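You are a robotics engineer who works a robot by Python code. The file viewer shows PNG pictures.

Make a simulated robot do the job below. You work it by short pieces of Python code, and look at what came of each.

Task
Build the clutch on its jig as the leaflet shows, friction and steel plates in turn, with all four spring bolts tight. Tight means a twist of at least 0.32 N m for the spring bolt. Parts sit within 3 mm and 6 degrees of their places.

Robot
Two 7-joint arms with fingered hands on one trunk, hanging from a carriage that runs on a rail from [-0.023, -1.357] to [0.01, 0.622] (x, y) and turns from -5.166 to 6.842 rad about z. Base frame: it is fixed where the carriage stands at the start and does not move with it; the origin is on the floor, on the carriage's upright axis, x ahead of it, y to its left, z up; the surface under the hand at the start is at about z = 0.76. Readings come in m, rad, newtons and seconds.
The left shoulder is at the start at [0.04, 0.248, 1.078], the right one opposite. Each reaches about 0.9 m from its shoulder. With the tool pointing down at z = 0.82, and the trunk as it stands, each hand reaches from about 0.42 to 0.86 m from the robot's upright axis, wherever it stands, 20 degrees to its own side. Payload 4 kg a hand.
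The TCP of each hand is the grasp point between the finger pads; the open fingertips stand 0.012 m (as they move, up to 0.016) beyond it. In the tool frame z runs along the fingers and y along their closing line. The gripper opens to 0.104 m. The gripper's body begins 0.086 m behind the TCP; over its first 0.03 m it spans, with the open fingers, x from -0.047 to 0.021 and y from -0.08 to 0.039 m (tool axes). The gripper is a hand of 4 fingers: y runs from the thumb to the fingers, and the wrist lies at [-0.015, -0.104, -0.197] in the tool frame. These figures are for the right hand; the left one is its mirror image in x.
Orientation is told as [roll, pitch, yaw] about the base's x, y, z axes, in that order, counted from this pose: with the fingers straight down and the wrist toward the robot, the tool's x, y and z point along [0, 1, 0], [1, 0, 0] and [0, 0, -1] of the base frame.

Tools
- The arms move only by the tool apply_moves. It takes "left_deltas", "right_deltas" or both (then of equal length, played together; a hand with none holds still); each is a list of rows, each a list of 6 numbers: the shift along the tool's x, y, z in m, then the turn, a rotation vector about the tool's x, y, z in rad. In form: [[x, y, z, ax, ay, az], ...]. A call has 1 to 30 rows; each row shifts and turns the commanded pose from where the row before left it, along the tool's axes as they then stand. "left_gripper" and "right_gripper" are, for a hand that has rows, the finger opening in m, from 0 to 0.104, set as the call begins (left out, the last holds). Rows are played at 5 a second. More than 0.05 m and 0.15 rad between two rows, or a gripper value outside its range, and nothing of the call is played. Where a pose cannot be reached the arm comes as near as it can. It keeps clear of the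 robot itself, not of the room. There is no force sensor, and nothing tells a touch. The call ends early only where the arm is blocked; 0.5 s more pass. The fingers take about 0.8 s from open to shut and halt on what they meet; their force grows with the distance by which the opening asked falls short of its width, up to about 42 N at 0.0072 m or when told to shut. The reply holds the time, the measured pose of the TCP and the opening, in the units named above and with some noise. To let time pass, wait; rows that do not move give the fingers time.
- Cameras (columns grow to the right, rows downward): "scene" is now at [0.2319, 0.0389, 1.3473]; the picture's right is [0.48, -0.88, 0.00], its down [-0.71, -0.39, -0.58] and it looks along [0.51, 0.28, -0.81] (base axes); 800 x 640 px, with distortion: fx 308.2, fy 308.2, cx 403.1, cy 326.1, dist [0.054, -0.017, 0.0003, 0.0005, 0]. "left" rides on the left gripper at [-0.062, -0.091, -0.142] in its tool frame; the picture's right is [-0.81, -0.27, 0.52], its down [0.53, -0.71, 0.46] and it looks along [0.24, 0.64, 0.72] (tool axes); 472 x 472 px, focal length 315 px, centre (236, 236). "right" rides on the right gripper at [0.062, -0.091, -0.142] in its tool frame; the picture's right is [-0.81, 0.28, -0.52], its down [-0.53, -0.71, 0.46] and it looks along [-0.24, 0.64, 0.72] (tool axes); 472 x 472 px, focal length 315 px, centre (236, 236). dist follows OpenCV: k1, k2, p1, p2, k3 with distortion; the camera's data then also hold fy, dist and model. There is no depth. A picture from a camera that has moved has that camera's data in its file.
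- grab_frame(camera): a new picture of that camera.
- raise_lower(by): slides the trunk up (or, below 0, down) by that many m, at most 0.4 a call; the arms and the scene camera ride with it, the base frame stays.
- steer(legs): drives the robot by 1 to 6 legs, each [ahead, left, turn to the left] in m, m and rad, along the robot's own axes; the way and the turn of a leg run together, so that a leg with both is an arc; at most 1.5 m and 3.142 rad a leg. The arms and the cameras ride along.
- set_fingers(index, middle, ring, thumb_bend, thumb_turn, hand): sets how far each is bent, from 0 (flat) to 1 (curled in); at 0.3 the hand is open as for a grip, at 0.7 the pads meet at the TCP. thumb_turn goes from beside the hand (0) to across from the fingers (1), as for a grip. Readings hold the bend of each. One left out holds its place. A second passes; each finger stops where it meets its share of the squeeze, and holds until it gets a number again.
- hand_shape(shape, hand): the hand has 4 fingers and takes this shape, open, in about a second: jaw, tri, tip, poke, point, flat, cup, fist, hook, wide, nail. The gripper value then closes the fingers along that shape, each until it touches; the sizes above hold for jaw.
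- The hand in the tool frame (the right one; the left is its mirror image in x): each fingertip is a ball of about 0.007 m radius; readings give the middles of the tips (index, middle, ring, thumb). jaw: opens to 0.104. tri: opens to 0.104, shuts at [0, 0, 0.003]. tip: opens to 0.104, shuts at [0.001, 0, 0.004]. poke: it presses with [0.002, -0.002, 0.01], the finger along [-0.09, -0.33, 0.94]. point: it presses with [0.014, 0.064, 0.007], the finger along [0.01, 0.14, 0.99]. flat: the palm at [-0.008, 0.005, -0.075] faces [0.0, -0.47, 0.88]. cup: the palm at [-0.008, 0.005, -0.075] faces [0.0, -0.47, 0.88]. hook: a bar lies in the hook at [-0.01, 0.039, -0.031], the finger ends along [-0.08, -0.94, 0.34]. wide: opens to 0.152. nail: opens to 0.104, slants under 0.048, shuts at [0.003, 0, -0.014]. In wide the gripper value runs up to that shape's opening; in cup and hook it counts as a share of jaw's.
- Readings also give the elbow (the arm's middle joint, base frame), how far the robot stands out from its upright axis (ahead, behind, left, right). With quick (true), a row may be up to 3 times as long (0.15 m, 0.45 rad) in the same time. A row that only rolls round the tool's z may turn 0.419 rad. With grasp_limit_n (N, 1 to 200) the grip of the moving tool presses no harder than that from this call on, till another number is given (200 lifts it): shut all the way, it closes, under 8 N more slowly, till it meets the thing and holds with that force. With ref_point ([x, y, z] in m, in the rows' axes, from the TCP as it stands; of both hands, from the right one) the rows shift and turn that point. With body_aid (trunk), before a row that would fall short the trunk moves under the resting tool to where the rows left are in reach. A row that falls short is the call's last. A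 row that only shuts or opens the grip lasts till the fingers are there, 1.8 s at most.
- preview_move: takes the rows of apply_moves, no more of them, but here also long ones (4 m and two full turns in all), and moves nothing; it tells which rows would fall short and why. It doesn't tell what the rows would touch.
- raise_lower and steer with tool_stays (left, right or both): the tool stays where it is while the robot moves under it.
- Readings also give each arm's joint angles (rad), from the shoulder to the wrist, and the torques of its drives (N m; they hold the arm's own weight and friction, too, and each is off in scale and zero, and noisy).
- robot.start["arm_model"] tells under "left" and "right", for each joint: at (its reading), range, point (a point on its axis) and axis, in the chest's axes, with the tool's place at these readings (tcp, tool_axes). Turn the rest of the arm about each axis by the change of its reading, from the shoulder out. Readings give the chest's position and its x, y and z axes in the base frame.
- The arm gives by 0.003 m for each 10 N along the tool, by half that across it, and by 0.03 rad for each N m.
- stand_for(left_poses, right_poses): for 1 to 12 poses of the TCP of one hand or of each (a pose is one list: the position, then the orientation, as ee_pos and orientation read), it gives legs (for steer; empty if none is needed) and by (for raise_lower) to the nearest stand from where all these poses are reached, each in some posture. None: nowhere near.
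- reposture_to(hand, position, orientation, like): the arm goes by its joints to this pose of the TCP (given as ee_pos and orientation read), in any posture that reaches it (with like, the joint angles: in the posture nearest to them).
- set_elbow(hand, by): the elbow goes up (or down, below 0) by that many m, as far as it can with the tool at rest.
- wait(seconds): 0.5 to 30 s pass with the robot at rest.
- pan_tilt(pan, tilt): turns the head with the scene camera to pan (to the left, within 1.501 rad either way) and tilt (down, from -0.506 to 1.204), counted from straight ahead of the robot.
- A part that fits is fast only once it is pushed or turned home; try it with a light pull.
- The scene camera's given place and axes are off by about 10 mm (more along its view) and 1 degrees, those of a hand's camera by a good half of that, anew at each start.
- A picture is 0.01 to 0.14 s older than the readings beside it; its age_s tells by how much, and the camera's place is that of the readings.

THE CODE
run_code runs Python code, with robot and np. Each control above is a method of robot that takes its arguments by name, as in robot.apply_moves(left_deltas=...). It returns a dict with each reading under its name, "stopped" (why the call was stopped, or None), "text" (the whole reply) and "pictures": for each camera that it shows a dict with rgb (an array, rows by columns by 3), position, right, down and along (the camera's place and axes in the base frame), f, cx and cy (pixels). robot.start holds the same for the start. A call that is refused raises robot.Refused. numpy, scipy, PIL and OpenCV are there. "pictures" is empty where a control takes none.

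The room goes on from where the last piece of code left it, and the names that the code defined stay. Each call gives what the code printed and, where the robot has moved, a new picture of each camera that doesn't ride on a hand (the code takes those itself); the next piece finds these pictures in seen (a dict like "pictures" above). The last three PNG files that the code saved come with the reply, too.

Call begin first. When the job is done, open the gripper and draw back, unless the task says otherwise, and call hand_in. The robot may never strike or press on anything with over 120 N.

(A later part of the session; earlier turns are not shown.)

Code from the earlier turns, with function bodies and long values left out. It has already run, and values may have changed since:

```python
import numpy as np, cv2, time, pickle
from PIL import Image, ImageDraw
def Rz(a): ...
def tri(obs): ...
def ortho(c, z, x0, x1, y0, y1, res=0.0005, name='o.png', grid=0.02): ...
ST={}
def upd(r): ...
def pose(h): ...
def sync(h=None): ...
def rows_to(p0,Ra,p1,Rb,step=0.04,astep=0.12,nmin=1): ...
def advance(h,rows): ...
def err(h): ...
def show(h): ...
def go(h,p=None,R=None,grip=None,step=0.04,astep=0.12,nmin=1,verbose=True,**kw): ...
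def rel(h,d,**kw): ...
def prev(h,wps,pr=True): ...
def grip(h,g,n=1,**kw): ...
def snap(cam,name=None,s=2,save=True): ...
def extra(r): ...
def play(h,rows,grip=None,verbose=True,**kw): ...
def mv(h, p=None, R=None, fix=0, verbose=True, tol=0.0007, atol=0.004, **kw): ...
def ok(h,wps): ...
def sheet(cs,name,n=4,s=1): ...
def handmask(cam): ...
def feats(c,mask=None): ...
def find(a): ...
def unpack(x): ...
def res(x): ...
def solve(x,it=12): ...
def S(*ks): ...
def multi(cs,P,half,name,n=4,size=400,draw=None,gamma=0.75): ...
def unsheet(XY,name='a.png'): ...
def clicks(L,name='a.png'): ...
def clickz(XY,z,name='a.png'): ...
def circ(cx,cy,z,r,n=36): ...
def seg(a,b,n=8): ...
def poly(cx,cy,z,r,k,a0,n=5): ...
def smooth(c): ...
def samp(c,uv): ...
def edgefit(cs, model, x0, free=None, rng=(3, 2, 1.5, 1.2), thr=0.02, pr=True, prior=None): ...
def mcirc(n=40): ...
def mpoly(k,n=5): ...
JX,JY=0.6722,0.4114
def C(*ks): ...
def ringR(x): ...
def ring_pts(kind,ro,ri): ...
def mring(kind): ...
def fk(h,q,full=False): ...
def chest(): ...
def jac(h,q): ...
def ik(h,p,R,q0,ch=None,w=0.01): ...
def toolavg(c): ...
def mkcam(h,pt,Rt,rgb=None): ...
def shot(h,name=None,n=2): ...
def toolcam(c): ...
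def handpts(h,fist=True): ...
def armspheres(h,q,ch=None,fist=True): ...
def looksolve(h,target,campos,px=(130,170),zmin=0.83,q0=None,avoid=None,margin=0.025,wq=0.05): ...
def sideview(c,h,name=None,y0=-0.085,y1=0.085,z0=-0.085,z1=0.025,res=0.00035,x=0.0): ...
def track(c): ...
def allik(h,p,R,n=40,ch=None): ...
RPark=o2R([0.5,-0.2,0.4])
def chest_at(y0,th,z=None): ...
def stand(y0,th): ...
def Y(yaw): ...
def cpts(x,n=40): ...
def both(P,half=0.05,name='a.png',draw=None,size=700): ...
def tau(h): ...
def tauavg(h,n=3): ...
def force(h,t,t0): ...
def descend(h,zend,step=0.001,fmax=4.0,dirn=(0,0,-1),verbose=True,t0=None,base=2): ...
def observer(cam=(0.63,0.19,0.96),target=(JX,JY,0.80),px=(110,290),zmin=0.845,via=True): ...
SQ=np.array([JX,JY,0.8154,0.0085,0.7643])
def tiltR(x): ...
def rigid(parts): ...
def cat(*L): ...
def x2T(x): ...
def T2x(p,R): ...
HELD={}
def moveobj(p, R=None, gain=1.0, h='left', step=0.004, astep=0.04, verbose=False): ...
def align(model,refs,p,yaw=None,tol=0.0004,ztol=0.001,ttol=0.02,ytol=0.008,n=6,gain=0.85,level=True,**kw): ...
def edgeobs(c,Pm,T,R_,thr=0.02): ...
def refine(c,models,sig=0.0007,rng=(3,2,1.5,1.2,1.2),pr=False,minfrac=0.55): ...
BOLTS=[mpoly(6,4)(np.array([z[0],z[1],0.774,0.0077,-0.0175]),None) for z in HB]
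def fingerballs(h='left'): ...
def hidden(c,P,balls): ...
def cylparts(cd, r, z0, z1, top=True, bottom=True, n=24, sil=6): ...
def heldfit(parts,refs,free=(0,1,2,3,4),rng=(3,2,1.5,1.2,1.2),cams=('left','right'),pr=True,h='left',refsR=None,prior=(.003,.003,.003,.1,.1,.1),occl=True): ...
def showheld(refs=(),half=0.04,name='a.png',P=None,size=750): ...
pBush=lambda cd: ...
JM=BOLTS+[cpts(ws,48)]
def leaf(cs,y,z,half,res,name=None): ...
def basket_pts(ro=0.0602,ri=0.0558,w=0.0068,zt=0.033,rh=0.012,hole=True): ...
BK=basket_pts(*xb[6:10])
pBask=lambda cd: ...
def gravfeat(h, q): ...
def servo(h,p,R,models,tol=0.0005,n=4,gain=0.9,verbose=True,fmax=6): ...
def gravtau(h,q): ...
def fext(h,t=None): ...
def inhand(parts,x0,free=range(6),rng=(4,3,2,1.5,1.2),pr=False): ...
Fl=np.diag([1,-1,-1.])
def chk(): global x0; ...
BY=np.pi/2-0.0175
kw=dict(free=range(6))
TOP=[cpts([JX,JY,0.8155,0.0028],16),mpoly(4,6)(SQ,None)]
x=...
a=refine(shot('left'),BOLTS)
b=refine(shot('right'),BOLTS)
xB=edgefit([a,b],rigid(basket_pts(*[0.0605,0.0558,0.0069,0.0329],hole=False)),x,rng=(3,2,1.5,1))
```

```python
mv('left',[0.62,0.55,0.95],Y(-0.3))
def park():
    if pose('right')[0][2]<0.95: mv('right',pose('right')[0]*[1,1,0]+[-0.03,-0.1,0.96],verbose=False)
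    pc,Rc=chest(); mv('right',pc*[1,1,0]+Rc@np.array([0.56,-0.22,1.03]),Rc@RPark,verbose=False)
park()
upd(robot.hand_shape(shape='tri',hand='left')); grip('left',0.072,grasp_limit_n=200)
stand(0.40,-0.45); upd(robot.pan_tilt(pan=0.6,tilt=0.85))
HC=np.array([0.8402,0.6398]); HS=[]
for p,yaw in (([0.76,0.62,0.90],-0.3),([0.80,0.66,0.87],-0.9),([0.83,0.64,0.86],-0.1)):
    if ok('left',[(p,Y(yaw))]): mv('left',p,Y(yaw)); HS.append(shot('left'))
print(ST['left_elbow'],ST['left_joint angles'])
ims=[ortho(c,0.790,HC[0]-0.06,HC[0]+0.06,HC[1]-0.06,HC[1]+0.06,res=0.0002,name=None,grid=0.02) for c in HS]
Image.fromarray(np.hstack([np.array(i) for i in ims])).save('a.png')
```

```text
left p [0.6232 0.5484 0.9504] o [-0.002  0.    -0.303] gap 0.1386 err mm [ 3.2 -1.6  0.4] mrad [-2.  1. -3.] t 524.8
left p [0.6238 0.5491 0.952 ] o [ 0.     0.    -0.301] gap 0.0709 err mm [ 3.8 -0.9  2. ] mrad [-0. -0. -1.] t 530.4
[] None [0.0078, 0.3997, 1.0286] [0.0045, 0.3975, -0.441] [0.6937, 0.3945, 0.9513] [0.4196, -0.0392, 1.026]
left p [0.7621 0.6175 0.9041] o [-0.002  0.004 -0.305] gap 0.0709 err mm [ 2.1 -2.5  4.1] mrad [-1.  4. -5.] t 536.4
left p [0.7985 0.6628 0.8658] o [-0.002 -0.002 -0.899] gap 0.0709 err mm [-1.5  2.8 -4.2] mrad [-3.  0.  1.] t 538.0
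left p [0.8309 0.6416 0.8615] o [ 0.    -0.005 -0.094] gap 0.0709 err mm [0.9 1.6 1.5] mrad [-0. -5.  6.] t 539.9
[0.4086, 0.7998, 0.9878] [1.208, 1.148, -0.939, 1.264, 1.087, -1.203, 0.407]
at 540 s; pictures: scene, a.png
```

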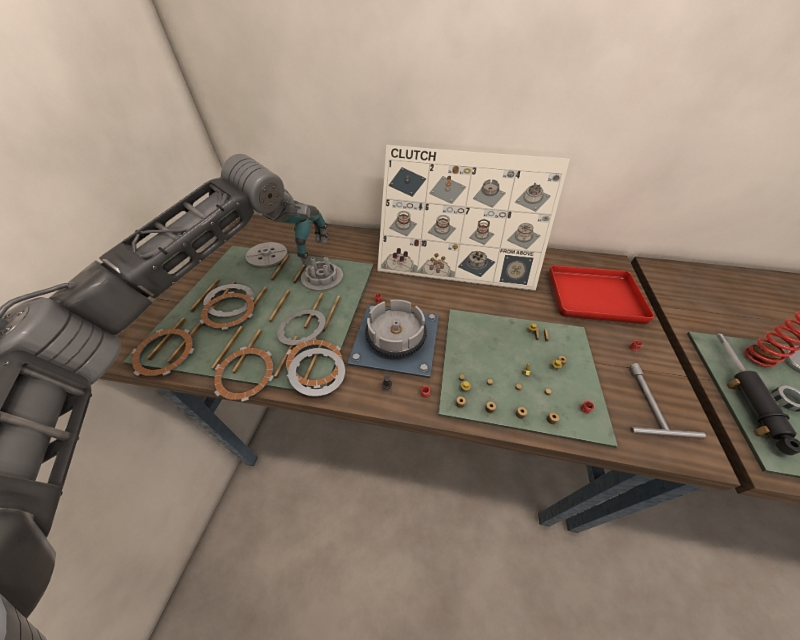

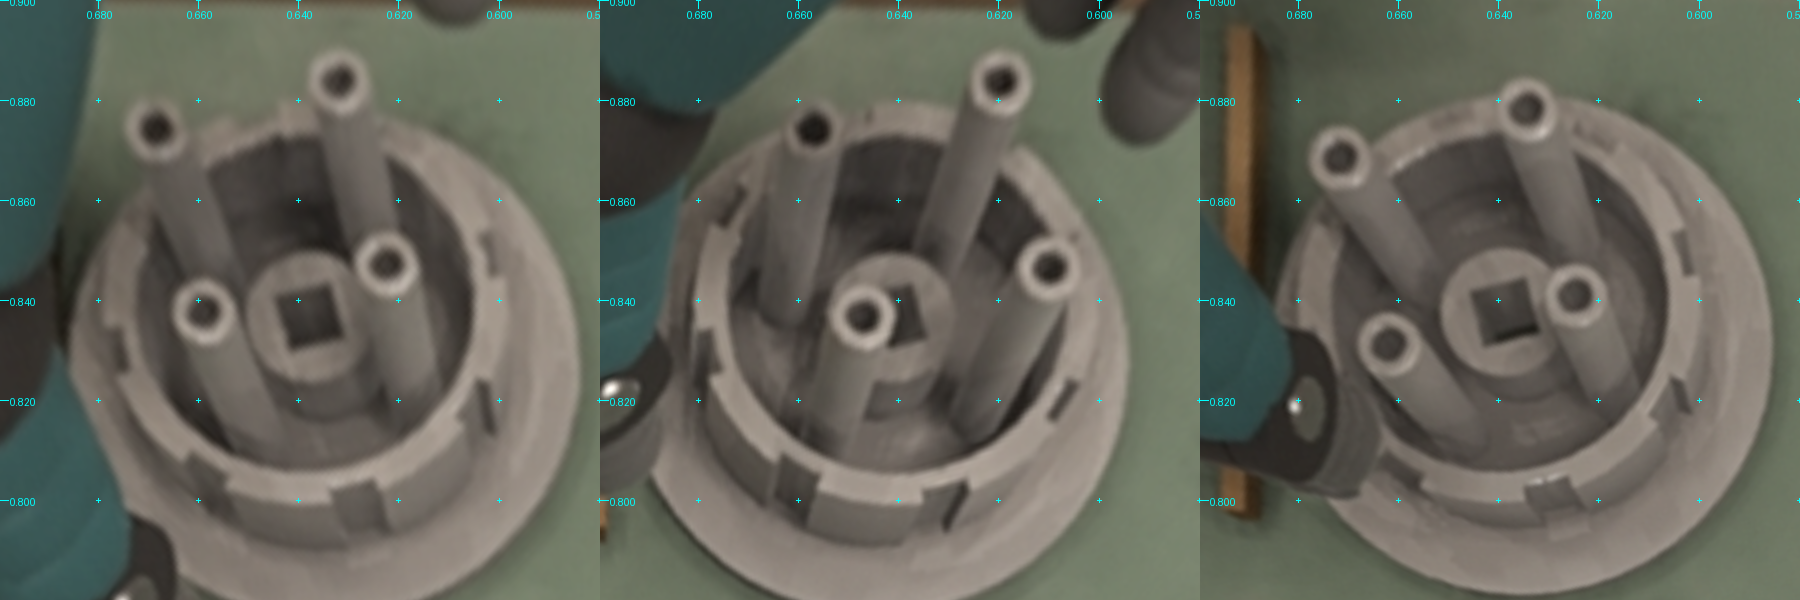

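```python
def hub_parts(rp=0.024,zp=0.0476,ro=0.0056,rh=0.0029,zd=0.022,ri=0.034,rd=0.0403):
    L=[]
    for k in range(4):
        a=np.pi/4+k*np.pi/2; L.append(cat(cpts([rp*np.cos(a),rp*np.sin(a),zp,ro],16),cpts([rp*np.cos(a),rp*np.sin(a),zp,rh],12)))
    L.append(mpoly(4,5)(np.array([0,0,0.018,0.0084,np.pi/4]),None))
    L.append(cpts([0,0,zd,ri],48))
    t=np.concatenate([k*np.pi/4+np.linspace(0.2,np.pi/4-0.2,5) for k in range(8)])
    L.append((np.stack([rd*np.cos(t),rd*np.sin(t),0*t+zd],1),np.stack([-np.sin(t),np.cos(t),0*t],1)))
    return L
xh=edgefit(HS+C(26,23,5),rigid(lambda c,x:cat(*hub_parts(*x[6:]))),[*HC,0.768,0,0,0.2576,0.024,0.0476,0.0056,0.0029,0.022,0.034,0.0403],free=[0,1,5,6,7,8,9,10,11,12],rng=(2,1.5,1.2,1))
HP=hub_parts(*xh[6:]); xh=xh[:6]
def world(parts,x):
    p,R=x2T(x); return [(p+P@R.T,T@R.T) for P,T in parts]
mods=world(HP,xh)
Rg=Y(xh[5]-np.pi/4); tgt=np.array([xh[0],xh[1],0.8085])-Rg@np.array([0,0.002,0])
print(ok('left',[(tgt+[0,0,0.04],Rg),(tgt,Rg)]))
mv('left',tgt+[0,0,0.045],Rg); mv('left',tgt+[0,0,0.022],Rg,step=0.01); servo('left',tgt+[0,0,0.022],Rg,mods,tol=0.001,n=2)
hit,t0=descend('left',tgt[2],step=0.005,fmax=3,verbose=False); print(hit,fext('left'))
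a0=servo('left',tgt,Rg,mods,tol=0.0006,n=3,gain=0.6); print(ST['left_fingertips'])
multi([('0',a0)],tgt,0.07,'a.png',size=700,draw=[m[0] for m in mods])
```

```text
fit [0.8401 0.64   0.768  0.     0.     0.2566 0.024  0.0473 0.0055 0.0027 0.0215 0.0338 0.0403] n 1153 med 0.31
True
left p [0.8367 0.639  0.854 ] o [-0.002  0.    -0.535] gap 0.0709 err mm [-1.7 -2.   0.5] mrad [-2.  1. -6.] t 541.1
left p [0.8399 0.6411 0.831 ] o [ 0.004 -0.002 -0.526] gap 0.0709 err mm [1.5 0.1 0.5] mrad [ 2. -4.  3.] t 542.1
  servo err mm [1.1 0.1 0.2] mrad [ 3. -3.  3.] F [-0.2  0.  -0.2]
  servo err mm [ 0.2  0.2 -0.8] mrad [ 3. -4.  4.] F [-0.4  0.3  0.3]
False [-0.8441  0.1743  0.6841]
  servo err mm [-0.5  0.5 -0.1] mrad [ 3. -4.  4.] F [-0.8  0.2  0.7]
  servo err mm [-0.1  0.5  1.2] mrad [1. 3. 4.] F [ 0.2 -0.2 -0.2]
  servo err mm [-0.1  0.5  0.3] mrad [1. 4. 4.] F [-0.8  0.2  0.6]
[[-0.009, 0.0429, 0.0043], [0.0088, 0.0422, 0.0045], [0.0254, -0.0078, -0.0551], [-0.0002, -0.0436, 0.0029]]
at 546 s; pictures: scene, a.png
```

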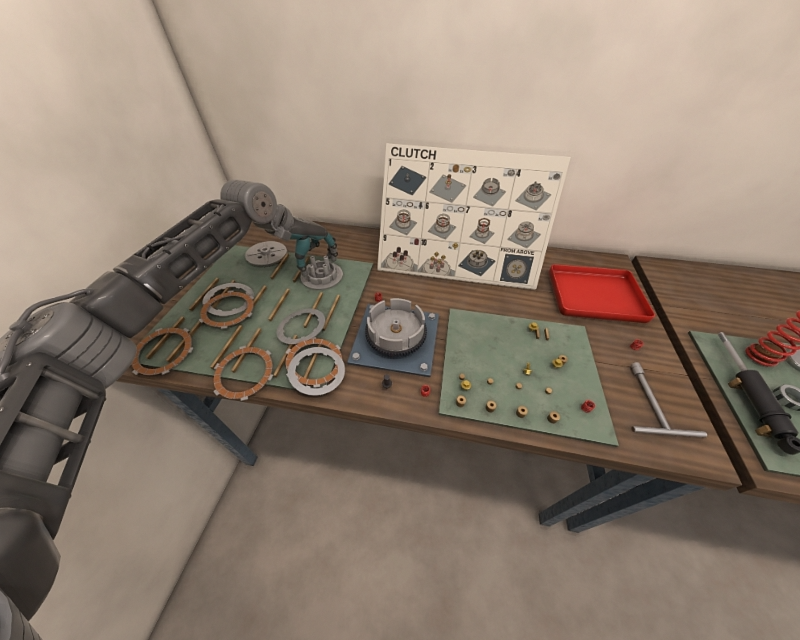

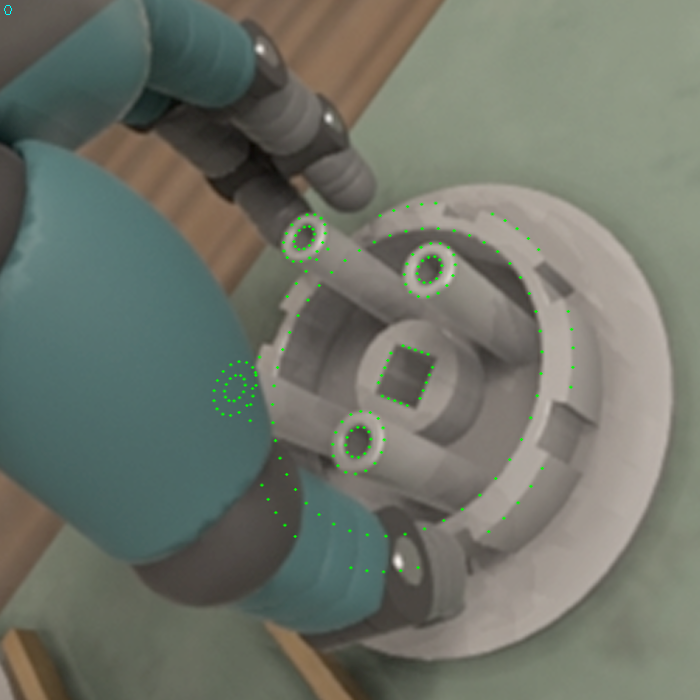

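```python
grip('left',0.0,grasp_limit_n=15); upd(robot.wait(seconds=0.5)); print(ST['left_fingertips'],fext('left'))
HV=cat(HP[2],HP[3],HP[4],HP[5],HP[6])
p,R=a0['tool']; x0=T2x(Fl@R.T@(xh[:3]-p),Fl@R.T@tiltR(xh))
x0,c=inhand(HV,x0,pr=True); c1=c
rel('left',[0,0,0.009],step=0.003)
for i in range(5):
    x0,c=inhand(HV,x0,rng=(3,2,1.5,1.2)); print(ST['time_s'],np.round(x0*1000,1),np.round(fext('left'),1),ST['left_finger_gap']); upd(robot.wait(seconds=1.0))
print(ST['left_fingertips'])
multi([('0',c1),('1',c)],[0,0,-0.01],0.065,'a.png',size=700,draw=[rigid(HV)(x0,c)[0]])
```

```text
left p [0.8377 0.6414 0.8087] o [-0.001  0.005 -0.525] gap 0.0479 err mm [-0.6 -0.1 -0.1] mrad [0. 1. 0.] t 547.3
[[-0.0085, 0.0172, 0.002], [0.0091, 0.0182, 0.0001], [0.025, -0.0069, -0.0615], [-0.0024, -0.0097, -0.0006]] [-0.29    0.2031 -0.6437]
fit [-0.0018 -0.002  -0.0393 -0.0166  0.0051 -0.832 ] n 84 med 0.65
left p [0.838  0.6395 0.8162] o [-0.001  0.005 -0.525] gap 0.0119 err mm [-0.3 -2.  -1.6] mrad [0. 1. 0.] t 549.1
549.1 [   1.5   -5.1  -45.2   10.    12.2 -861.4] [ 0.2 -0.5 -0.2] 0.0119
550.1 [   1.2   -3.5  -45.4   50.    38.5 -867.2] [ 0.9 -0.9  0.1] 0.0057
551.1 [   2.2   -5.5  -47.3   11.4   28.7 -827.2] [ 0.4 -0.8  0.7] 0.0025
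552.1 [   3.3   -5.7  -48.9   15.8   13.  -850.8] [ 0.9 -0.5  0.3] 0.0026
553.1 [   4.4   -5.7  -50.4   31.6    2.1 -837.3] [ 0.7 -0.4  0.5] 0.0026
[[-0.0083, 0.0047, 0.003], [0.009, 0.0058, 0.0027], [0.025, -0.0037, -0.066], [-0.0015, -0.0035, 0.0012]]
at 554 s; pictures: scene, a.png
```

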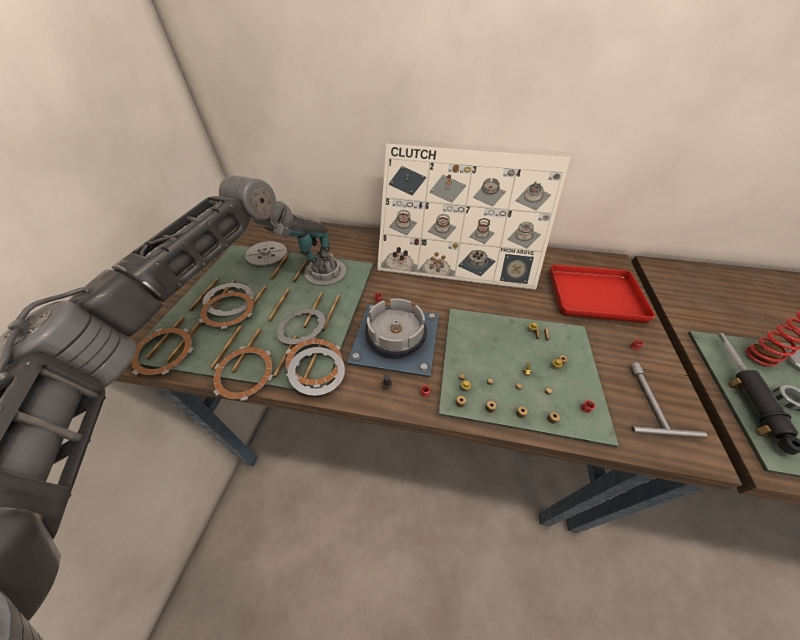

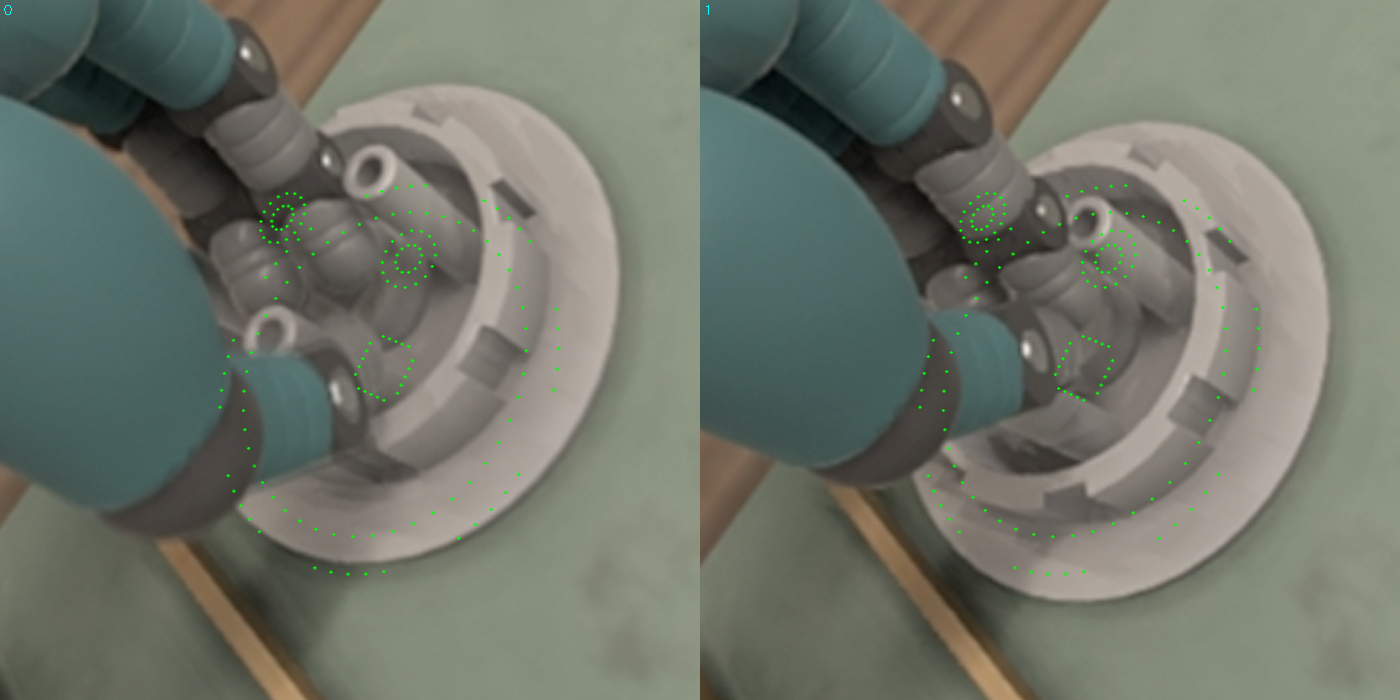

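```python
grip('left',0.010,grasp_limit_n=3)
for i in range(5):
    rel('left',[0,0,0.005],step=0.003,verbose=False); print(np.round(fext('left'),1),ST['left_fingertips'][:2])
rel('left',[0,0,0.03],step=0.008)
grip('left',0.095,grasp_limit_n=200); upd(robot.wait(seconds=0.5))
HS=[shot('left')]
mv('left',[0.82,0.66,0.87],Y(-0.9)); HS.append(shot('left'))
ims=[ortho(c,0.8153,0.78,0.92,0.56,0.70,res=0.0002,name=None,grid=0.02) for c in HS]
Image.fromarray(np.hstack([np.array(i) for i in ims])).save('a.png')
```

```text
left p [0.8378 0.6408 0.8171] o [-0.001  0.005 -0.525] gap 0.0086 err mm [-0.5 -0.7 -0.7] mrad [0. 1. 0.] t 555.1
[ 0.5 -0.4 -0.6] [[-0.0084, 0.0126, 0.0048], [0.0085, 0.0122, 0.0039]]
[ 0.5 -0.2 -0.3] [[-0.0089, 0.0127, 0.0042], [0.0085, 0.0122, 0.0039]]
[ 0.4 -0.4 -0.5] [[-0.0089, 0.0127, 0.0042], [0.0085, 0.0122, 0.0039]]
[ 0.6 -0.2 -0.6] [[-0.0089, 0.0127, 0.0042], [0.0085, 0.0122, 0.0039]]
[ 0.4 -0.3 -0.1] [[-0.0089, 0.0127, 0.0042], [0.0085, 0.0122, 0.0039]]
left p [0.8409 0.6393 0.8717] o [-0.001  0.003 -0.525] gap 0.0091 err mm [ 2.6 -2.2 -1.1] mrad [-1. -1.  0.] t 560.0
left p [0.8394 0.64   0.8711] o [-0.001  0.005 -0.525] gap 0.0929 err mm [ 1.1 -1.5 -1.7] mrad [0. 1. 0.] t 561.0
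left p [0.8196 0.6616 0.87  ] o [ 0.003 -0.001 -0.902] gap 0.0929 err mm [-0.4  1.6 -0. ] mrad [ 1. -3. -2.] t 562.7
at 563 s; pictures: scene, a.png
```

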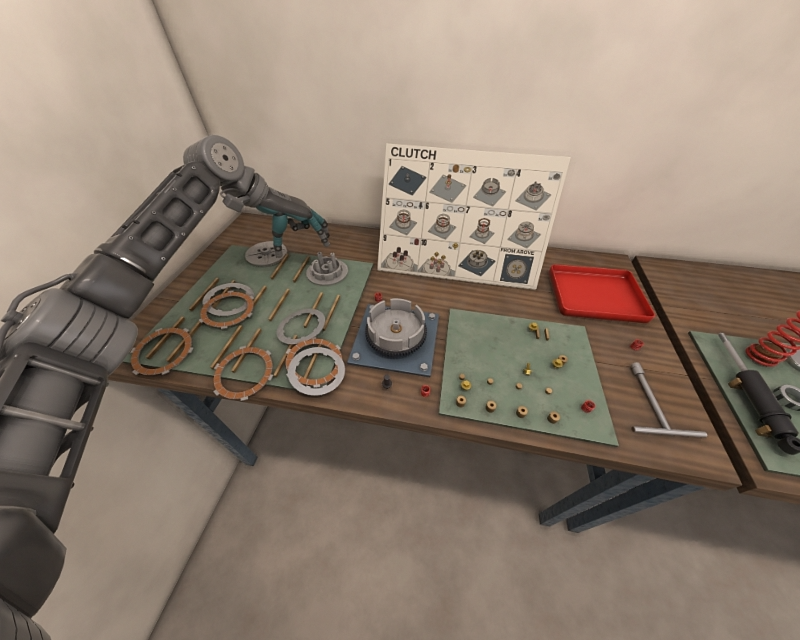

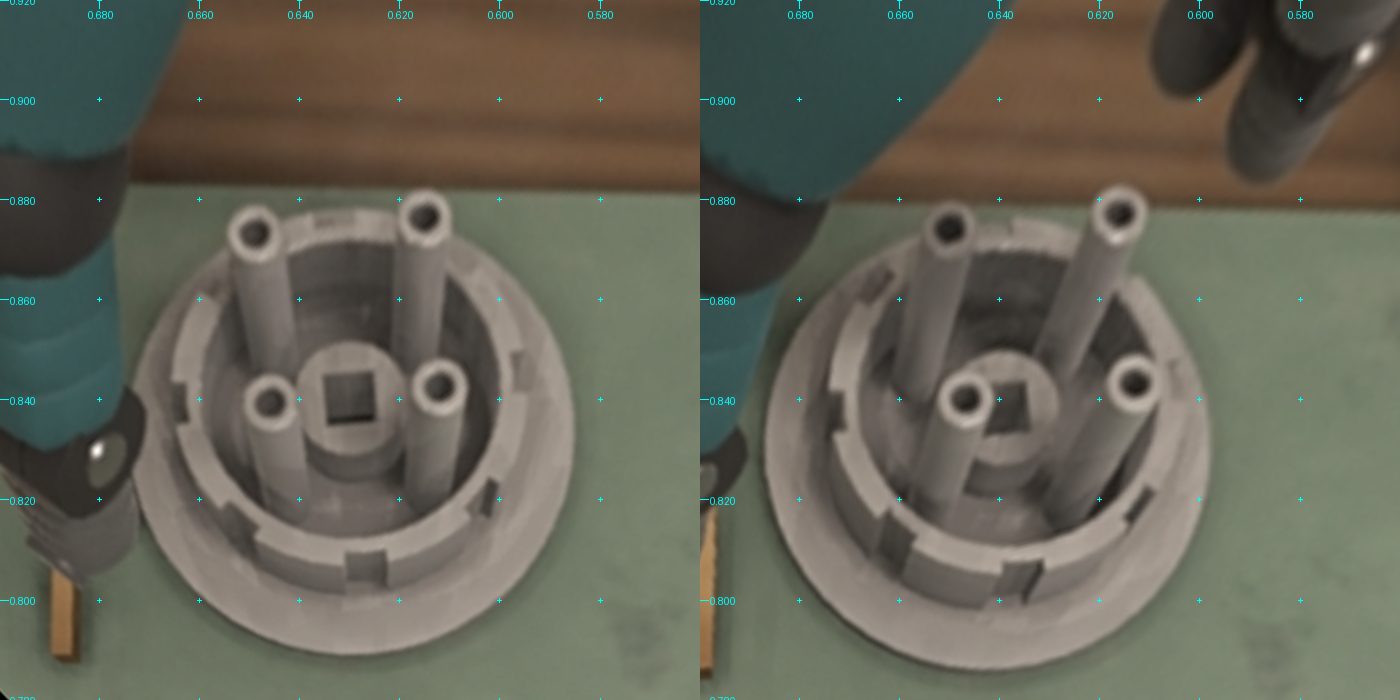

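```python
xh=edgefit(HS,rigid(cat(*HP)),[0.8585,0.631,0.768,0,0,0.095],free=[0,1,5],rng=(4,3,2,1.5,1.2,1)); mods=world(HP,xh)
Rg=Y(xh[5]); tgt=np.array([xh[0],xh[1],0.789])-Rg@np.array([0,0.000,0])
print(ok('left',[(tgt+[0,0,0.06],Rg),(tgt,Rg)]))
mv('left',tgt+[0,0,0.07],Rg); mv('left',tgt+[0,0,0.022],Rg,step=0.01); servo('left',tgt+[0,0,0.022],Rg,mods,tol=0.001,n=2)
hit,t0=descend('left',tgt[2],step=0.004,fmax=3,verbose=False); print(hit,fext('left'))
assert not hit
a0=servo('left',tgt,Rg,mods,tol=0.0008,n=2,gain=0.6); print(ST['left_fingertips'])
grip('left',0.0,grasp_limit_n=15); upd(robot.wait(seconds=0.5)); print(ST['left_fingertips'],fext('left'))
HV=cat(HP[0],HP[2],HP[3],HP[4],HP[5],HP[6])
p,R=a0['tool']; x0=T2x(Fl@R.T@(xh[:3]-p),Fl@R.T@tiltR(xh))
x0,c=inhand(HV,x0,pr=True); c1=c
multi([('0',c1)],[0,0,-0.0],0.07,'a.png',size=700,draw=[rigid(HV)(x0,c)[0]])
```

```text
fit [0.858  0.6308 0.768  0.     0.     0.0915] n 421 med 0.44
True
left p [0.8575 0.6303 0.8601] o [0.001 0.003 0.09 ] gap 0.0929 err mm [-0.5 -0.5  1.1] mrad [ 1.  3. -2.] t 565.0
left p [0.8569 0.631  0.8119] o [-0.001  0.003  0.09 ] gap 0.0929 err mm [-1.1  0.2  0.9] mrad [-1.  3. -2.] t 566.4
  servo err mm [-1.6 -0.2 -0. ] mrad [ 1.  3. -1.] F [ 0.  -0.1 -0.1]
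  servo err mm [ 0.6 -0.2  0.4] mrad [-1.  3. -2.] F [-0.  -0.1  0. ]
False [-0.7098  0.1418  0.8436]
  servo err mm [ 1.2 -0.  -1.4] mrad [-1.  4. -1.] F [-0.7  0.1  0.8]
  servo err mm [-0.1  0.9 -0. ] mrad [-1.  3. -1.] F [-0.2  0.  -0.1]
  servo err mm [ 0.8  0.1 -0.8] mrad [-1.  3. -2.] F [ 0.3  0.  -0. ]
[[-0.0086, 0.0555, 0.0041], [0.0086, 0.0531, 0.0043], [0.0242, -0.0067, -0.0554], [0.0002, -0.0548, 0.0026]]
left p [0.8594 0.6306 0.7888] o [-0.001  0.004  0.089] gap 0.0701 err mm [ 0.6 -0.3  0.6] mrad [-0.  1. -0.] t 572.8
[[-0.0091, 0.0436, 0.0028], [0.0093, 0.0436, 0.0035], [0.0251, -0.0065, -0.0642], [-0.0002, -0.0417, 0.003]] [0.1929 0.0854 0.2472]
fit [-0.0002  0.0001 -0.0207 -0.0052  0.0021 -1.5675] n 127 med 0.26
at 573 s; pictures: scene, a.png
```

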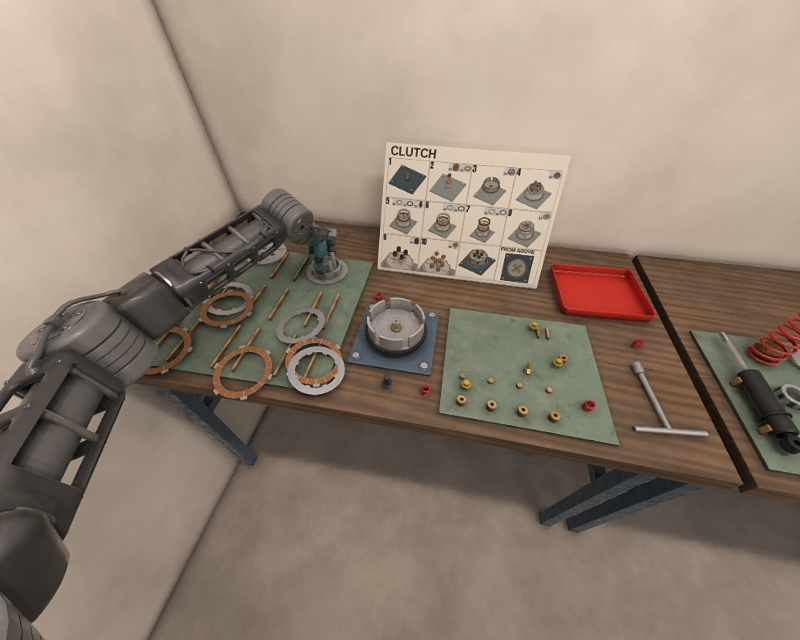

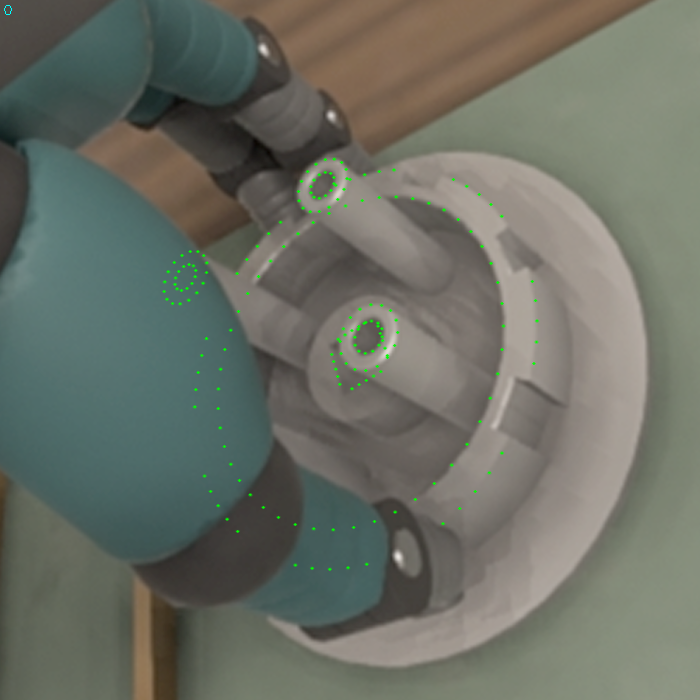

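```python
FLG=cpts([0,0,0.0037,0.0547],80)
HV=cat(HP[2],HP[3],HP[5],HP[6],FLG)
rel('left',[0,0,0.009],step=0.003)
for i in range(5):
    x0,c=inhand(HV,x0,rng=(3,2,1.5,1.2)); print(ST['time_s'],np.round(x0*1000,1),np.round(fext('left'),1),ST['left_finger_gap']); upd(robot.wait(seconds=1.0))
print(ST['left_fingertips'])
multi([('1',c)],[0,0,-0.0],0.07,'a.png',size=600,draw=[rigid(HV)(x0,c)[0]])
```

```text
left p [0.8589 0.6313 0.7971] o [0.    0.003 0.089] gap 0.0688 err mm [ 0.1  0.4 -0.1] mrad [ 1.  0. -0.] t 574.4
574.4 [   -0.3    -0.3   -21.5    -4.6    12.4 -1557.8] [ 0.4 -0.1 -1.9] 0.0688
575.4 [   -0.3    -0.3   -21.5    -4.9    12.7 -1557.3] [ 0.2  0.1 -1.9] 0.0688
576.4 [    0.2    -0.3   -21.5    -4.5    10.7 -1570.2] [ 0.2 -0.  -2.6] 0.0687
577.4 [    0.2    -0.2   -21.4    -4.6    10.2 -1570. ] [ 0.1 -0.2 -2.3] 0.0687
578.4 [   -0.1    -0.3   -21.6    -4.5    13.  -1561.9] [ 0.4 -0.1 -2.6] 0.0687
[[-0.0091, 0.0436, 0.0028], [0.0093, 0.0436, 0.0035], [0.0248, -0.0043, -0.0654], [-0.0007, -0.0416, 0.0033]]
at 579 s; pictures: scene, a.png
```

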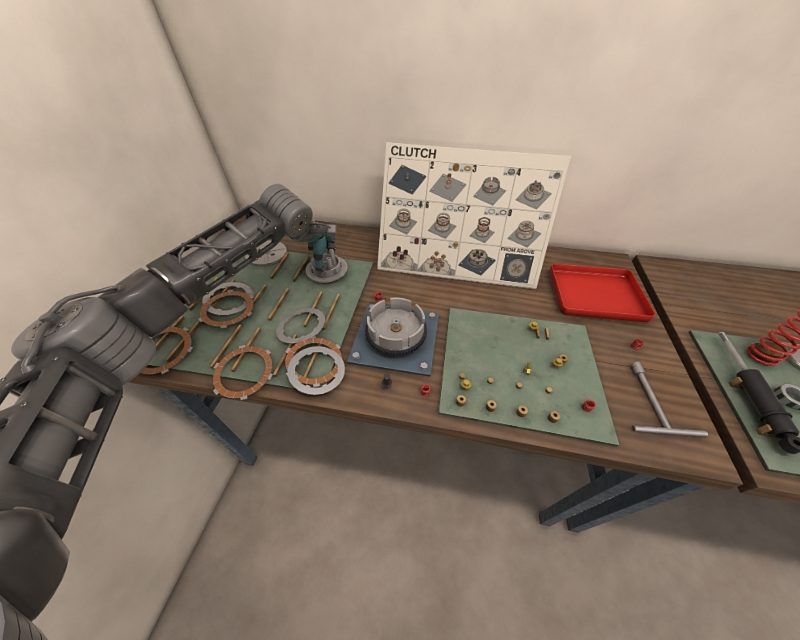

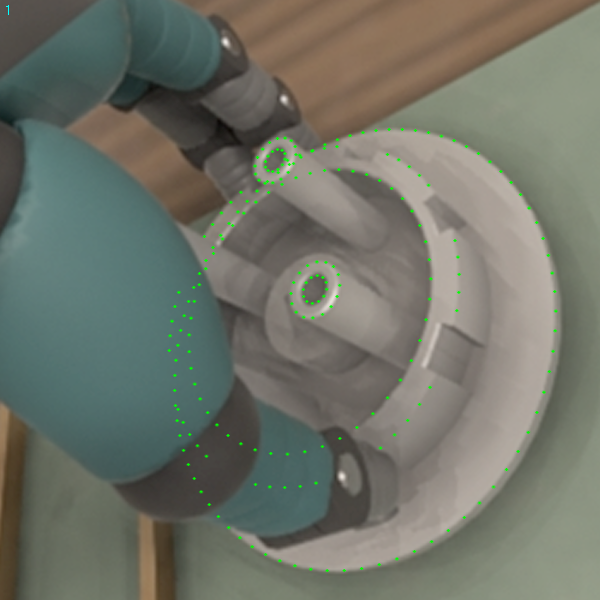

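```python
def stand(y0,th,stays=None):
    y=ST['chest position'][1]; Rc=chest()[1]; h=np.arctan2(Rc[1,0],Rc[0,0])
    d=np.array([0.0167*(y0-y),y0-y,0]); legs=[]
    if abs(y0-y)>0.005:
        l=Rz(-h)@d; legs.append([float(l[0]),float(l[1]),0.])
    if abs(th-h)>0.015: legs.append([0.,0.,float(th-h)])
    if legs:
        r=upd(robot.steer(legs=legs,**({'tool_stays':stays} if stays else {}))); print(extra(r),r['stopped'],ST['chest position'],ST['robot x, y, heading'],ST['left_ee_pos'],ST['right_ee_pos'])
    sync()
def chk(parts,zmin):
    global x0
    x0,c=inhand(parts,x0,rng=(3,2,1.5,1.2)); F=fext('left'); print(ST['time_s'],pose('left')[0],np.round(x0*1000,1),np.round(F,1),ST['left_finger_gap'])
    if x0[2]<zmin: raise RuntimeError('slipping')
rel('left',[0,0,0.03],step=0.006,verbose=False); chk(HV,-0.0245)
mv('left',[0.74,0.62,0.862],Y(0),step=0.012,astep=0.03); chk(HV,-0.0245)
stand(0.25,0.0,'left'); chk(HV,-0.0245)
mv('left',[JX,JY,0.864],Y(0),step=0.012); chk(HV,-0.0245)
upd(robot.pan_tilt(pan=0.2,tilt=0.9))
observer(cam=(0.60,0.19,0.97),target=(JX,JY,0.82),px=(120,290),zmin=0.845)
BKW=world([(BK[0][i:i+22],BK[1][i:i+22]) for i in range(0,132,22)],xB)
HELD['T']=(Fl@x0[:3],Fl@tiltR(x0))
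pHub=lambda cd: cat(*HP[:4],HP[5],HP[6],cylparts(cd,0.0547,0,0.0037,n=30,sil=0))
x=heldfit(pHub,BOLTS,free=range(6),rng=(4,3,2,1.5,1.2)); showheld(BOLTS,0.09,P=[JX,JY,0.84])
```

```text
580.9 [0.8591 0.6295 0.8278] [   -0.2    -0.3   -21.6    -4.4    13.  -1560.7] [ 0.3 -0.  -2. ] 0.0688
left p [0.7404 0.6211 0.8628] o [-0.005 -0.008  0.006] gap 0.0688 err mm [0.4 1.1 0.8] mrad [-5. -8.  6.] t 583.5
583.5 [0.7404 0.6211 0.8628] [   -0.1    -0.3   -21.7    -4.1    14.5 -1562. ] [ 0.8 -0.  -2.4] 0.0688
[] None [0.0044, 0.2506, 1.016] [0.0017, 0.2532, 0.005] [0.7396, 0.6227, 0.8618] [0.5657, 0.0343, 1.0252]
591.2 [0.7396 0.6227 0.8618] [    0.3    -0.1   -21.7    -5.1     0.1 -1557.1] [ 0.4  0.1 -2.8] 0.0685
left p [0.6705 0.4095 0.864 ] o [-0.009  0.     0.   ] gap 0.0684 err mm [-1.7 -1.9  0. ] mrad [-9.  0. -0.] t 595.5
595.5 [0.6705 0.4095 0.864 ] [    0.4    -0.    -21.4    -5.8    -2.6 -1562.1] [ 0.1  0.3 -2.6] 0.0684
look p [0.7066 0.3115 0.8821] o [ 0.3737 -0.5558  0.8919] cam [0.6  0.19 0.97] px [120. 290.] q [ 1.19  0.22 -0.88  0.98  1.79 -0.85 -0.57] cost 0.0
right p [0.7045 0.3164 0.8799] o [ 0.374 -0.553  0.89 ] gap 0.0001 err mm [-2.1  4.9 -2.2] mrad [-2.  2. -2.] t 600.0
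  obj [ 0.6711  0.412   0.8438  0.0065 -0.0094 -0.0055] in hand [ 0.8 -0.1 20.8] [[1], [1, 2]]
at 600 s; pictures: scene, a.png
```

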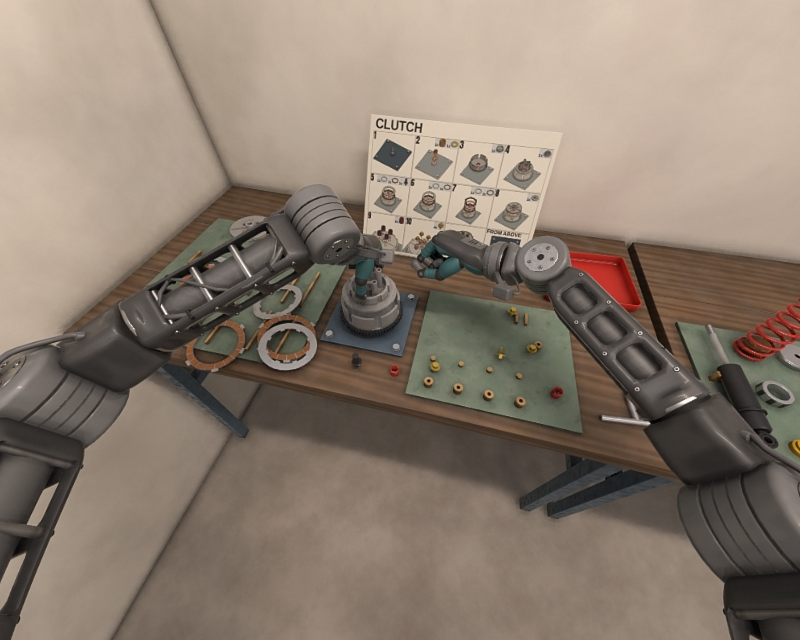

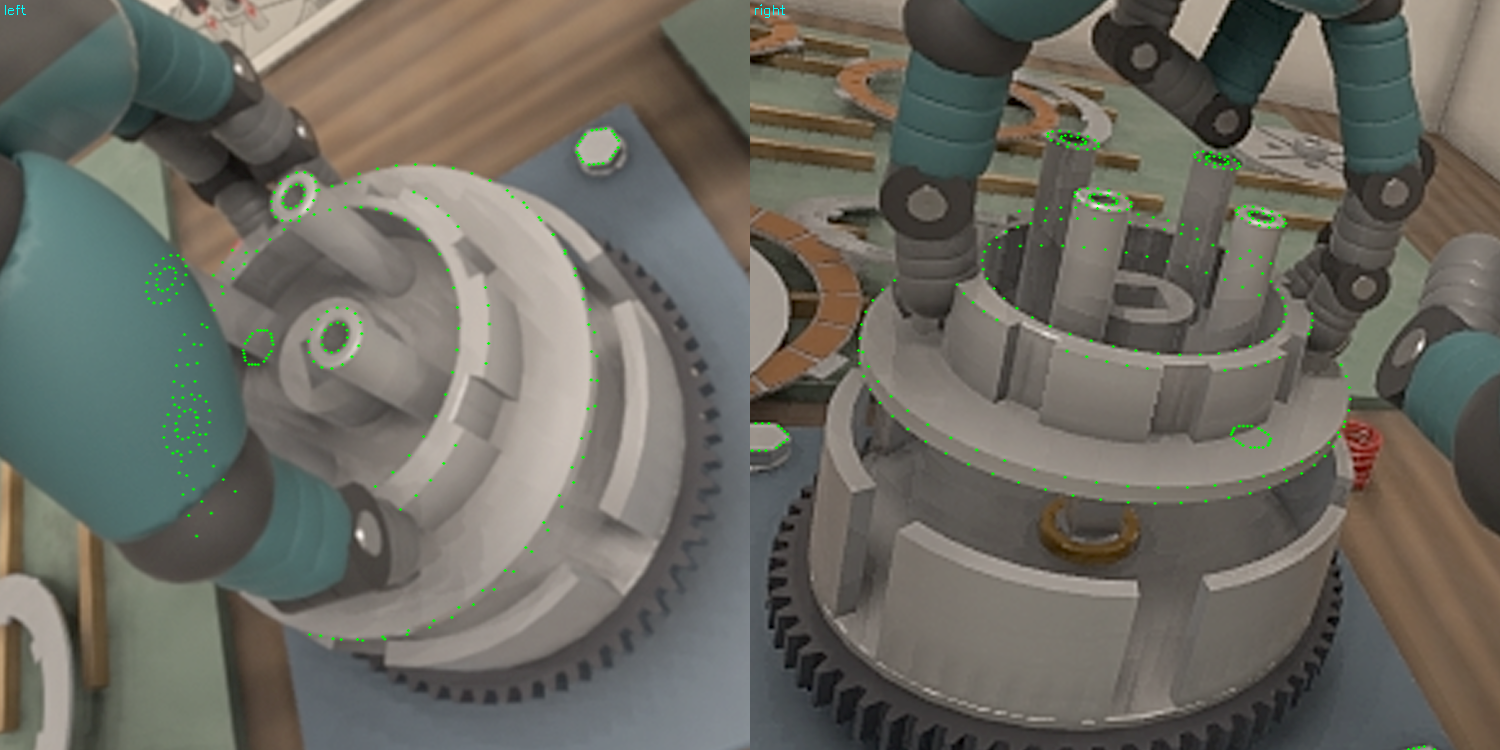

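```python
kw=dict(free=range(6)); HY=-0.0175
x=align(pHub,BOLTS+BKW,[0.6728,0.4117,0.8285],yaw=HY,tol=0.0004,n=5,ttol=0.01,ytol=0.008,gain=0.6,**kw)
def lower(parts,refs,zend,step=0.0015,fthr=2.0,**kw):
    F0=fext('left')
    for i in range(40):
        rel('left',[0,0,-step],verbose=False); x=heldfit(parts,refs,pr=False,**kw); F=fext('left'); print(np.round(x,4),np.round(F,1),np.round(HELD['T'][0]*1000,1))
        if F[2]-F0[2]>fthr: print('touch'); return True
        if x[2]<zend+step/2: return False
lower(pHub,BOLTS,0.8185,**kw)
showheld(BOLTS,0.08,P=[JX,JY,0.83])
```

```text
obj [ 0.6712  0.4122  0.8437  0.0073 -0.0099 -0.0051] in hand [ 0.8 -0.1 20.8] [[1, 5, 6, 7], [1, 2, 5, 6, 7, 8]]
  obj [ 0.6738  0.4107  0.8293 -0.002   0.0016 -0.0115] in hand [ 0.6 -0.  21.1] [[1, 5, 6, 7], [1, 2, 5, 6, 7, 8]]
  obj [ 0.674   0.4106  0.8295 -0.0018 -0.0001 -0.0109] in hand [ 0.6  0.  21. ] [[1, 5, 6, 7], [1, 2, 5, 6, 7]]
  obj [ 0.6733  0.4117  0.8298 -0.0022  0.0013 -0.0134] in hand [ 0.6 -0.1 21. ] [[1, 5, 6, 7], [1, 2, 5, 6, 7]]
  obj [ 0.674   0.4121  0.829  -0.0021  0.0015 -0.0122] in hand [ 0.6  0.  21.2] [[1, 5, 6, 7], [1, 2, 5, 6, 7]]
  obj [ 0.6727  0.4115  0.8291 -0.0031  0.0017 -0.0122] in hand [ 0.6 -0.  21.1] [[1, 5, 6, 7], [1, 2, 5, 6, 7, 8]]
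[ 0.6721  0.4115  0.8263 -0.0033  0.0054 -0.009 ] [-0.3  0.  -2.1] [ 0.6 -0.2 21.1]
[ 0.6717  0.4112  0.8256 -0.0056  0.0051 -0.0075] [-0.6  0.  -1.8] [ 0.6  0.1 21.7]
[ 0.6717  0.4112  0.8232 -0.0036  0.0032 -0.0107] [-0.2  0.  -2.1] [ 0.6  0.  21.2]
[ 0.672   0.4112  0.8217 -0.0031  0.0074 -0.0068] [-0.5  0.2 -2. ] [ 0.4 -0.7 20.5]
[ 0.672   0.4112  0.8191 -0.0076  0.0033 -0.0086] [-0.5 -0.  -2. ] [ 0.6  0.3 21.8]
at 606 s; pictures: scene, a.png
```

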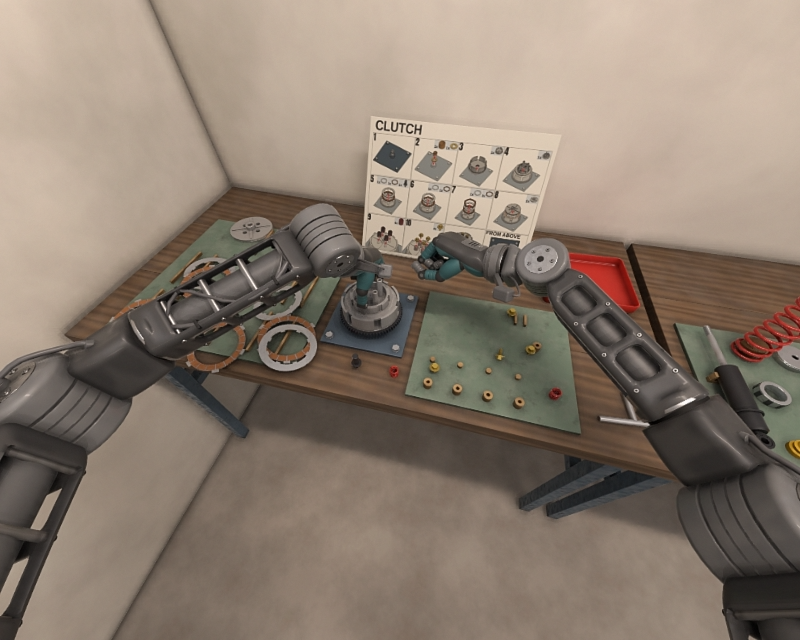

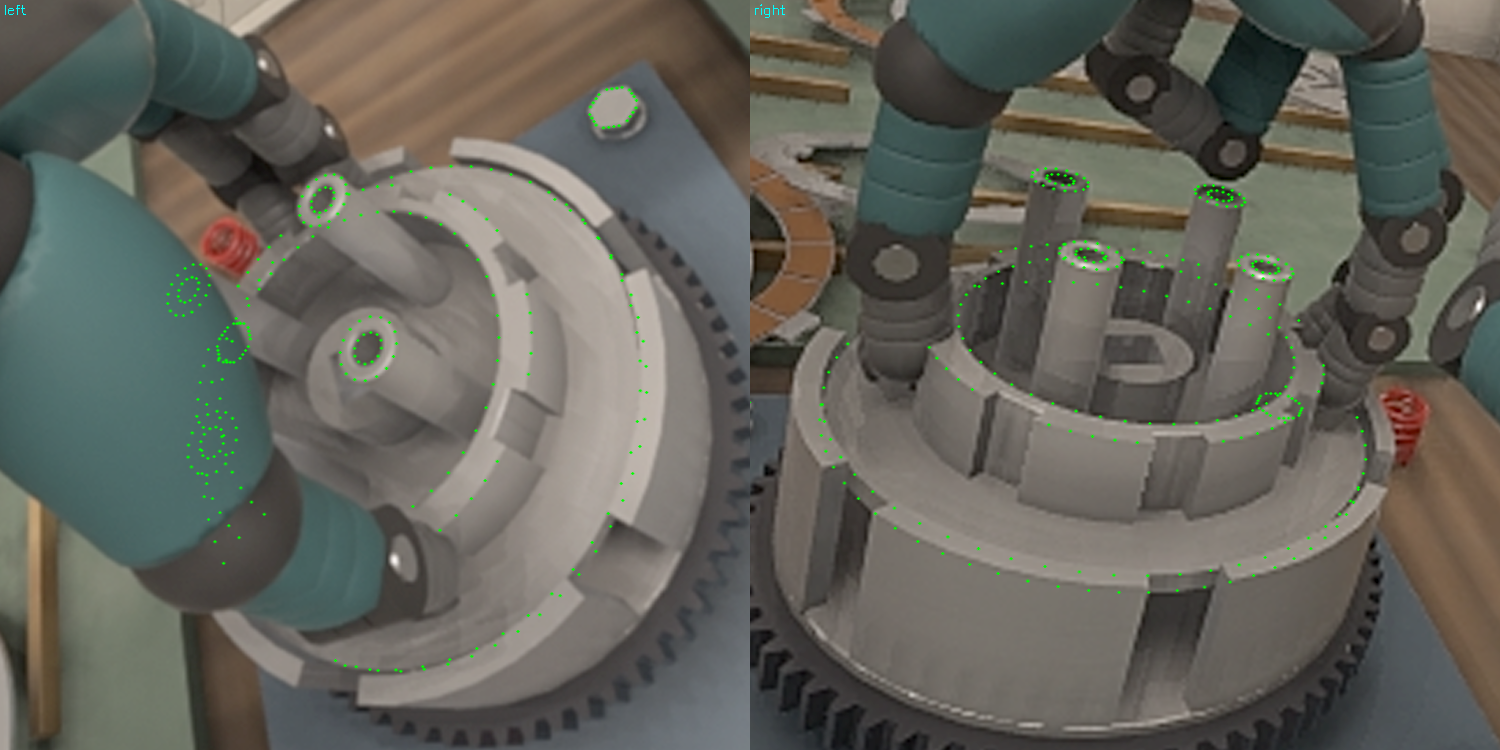

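```python
pHub2=lambda cd: cat(*HP[:4],HP[5],HP[6])
lower(pHub2,BOLTS,0.803,step=0.0012,fthr=3.0,**kw)
showheld(BOLTS,0.08,P=[JX,JY,0.83])
```

```text
[ 0.6727  0.4111  0.8184 -0.0113  0.006  -0.0045] [-0.6  0.2 -1.7] [-0.  -0.7 20.8]
[ 0.6713  0.412   0.8174 -0.008   0.0049 -0.0061] [ 0.2 -0.  -2.5] [ 0.3 -0.3 21.1]
[ 0.6717  0.4117  0.8169 -0.0054  0.0041 -0.0014] [-0.9  0.2 -1.5] [ 0.3 -0.4 21.1]
[ 0.6715  0.4118  0.8158 -0.0058  0.004  -0.0044] [-0.3 -0.1 -2. ] [ 0.4  0.1 21.6]
[ 0.6718  0.4116  0.8144 -0.0051  0.0008 -0.0046] [ 0.4 -0.1 -1.3] [ 0.4  0.1 21.6]
[ 0.6719  0.4115  0.8141 -0.0028 -0.0021 -0.0051] [ 2.4 -0.  -1.5] [ 0.5  0.4 21.6]
[ 0.6717  0.4113  0.8132  0.0047 -0.     -0.0071] [ 3.  0. -2.] [ 0.5 -0.  20.9]
[ 0.672   0.4117  0.8122 -0.0053 -0.0032 -0.0111] [ 3.1 -0.4 -1.2] [ 0.5  0.7 21.5]
[ 0.672   0.4117  0.8105 -0.0013 -0.0039 -0.006 ] [ 2.1 -0.3 -1.5] [ 0.6  0.7 21.6]
[ 0.6718  0.4115  0.8096  0.0022  0.0011 -0.0072] [ 1.7 -0.  -1.7] [ 0.5  0.5 21.4]
[ 0.6719  0.4114  0.8078 -0.001   0.0026 -0.009 ] [ 0.8  0.  -2. ] [ 0.5  0.5 21.6]
[ 0.6718  0.4114  0.8071 -0.0018  0.004  -0.0087] [ 0.7  0.  -1.8] [ 0.5  0.3 21.6]
[ 0.6719  0.4114  0.8064  0.0001  0.0019 -0.0062] [-0.2  0.3 -1.4] [ 0.6  0.4 21.7]
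[ 0.6721  0.4114  0.8042  0.001   0.0003 -0.0098] [ 0.6 -0.  -1.7] [ 0.6  0.7 21.9]
[ 0.6721  0.4112  0.8038  0.0002 -0.0016 -0.0097] [ 0.4  0.  -1.3] [ 0.6  0.6 21.8]
[ 0.672   0.4114  0.8018 -0.0012 -0.0025 -0.0081] [ 0.4 -0.3  0.5] [ 0.5  0.4 21.6]
at 614 s; pictures: scene, a.png
```

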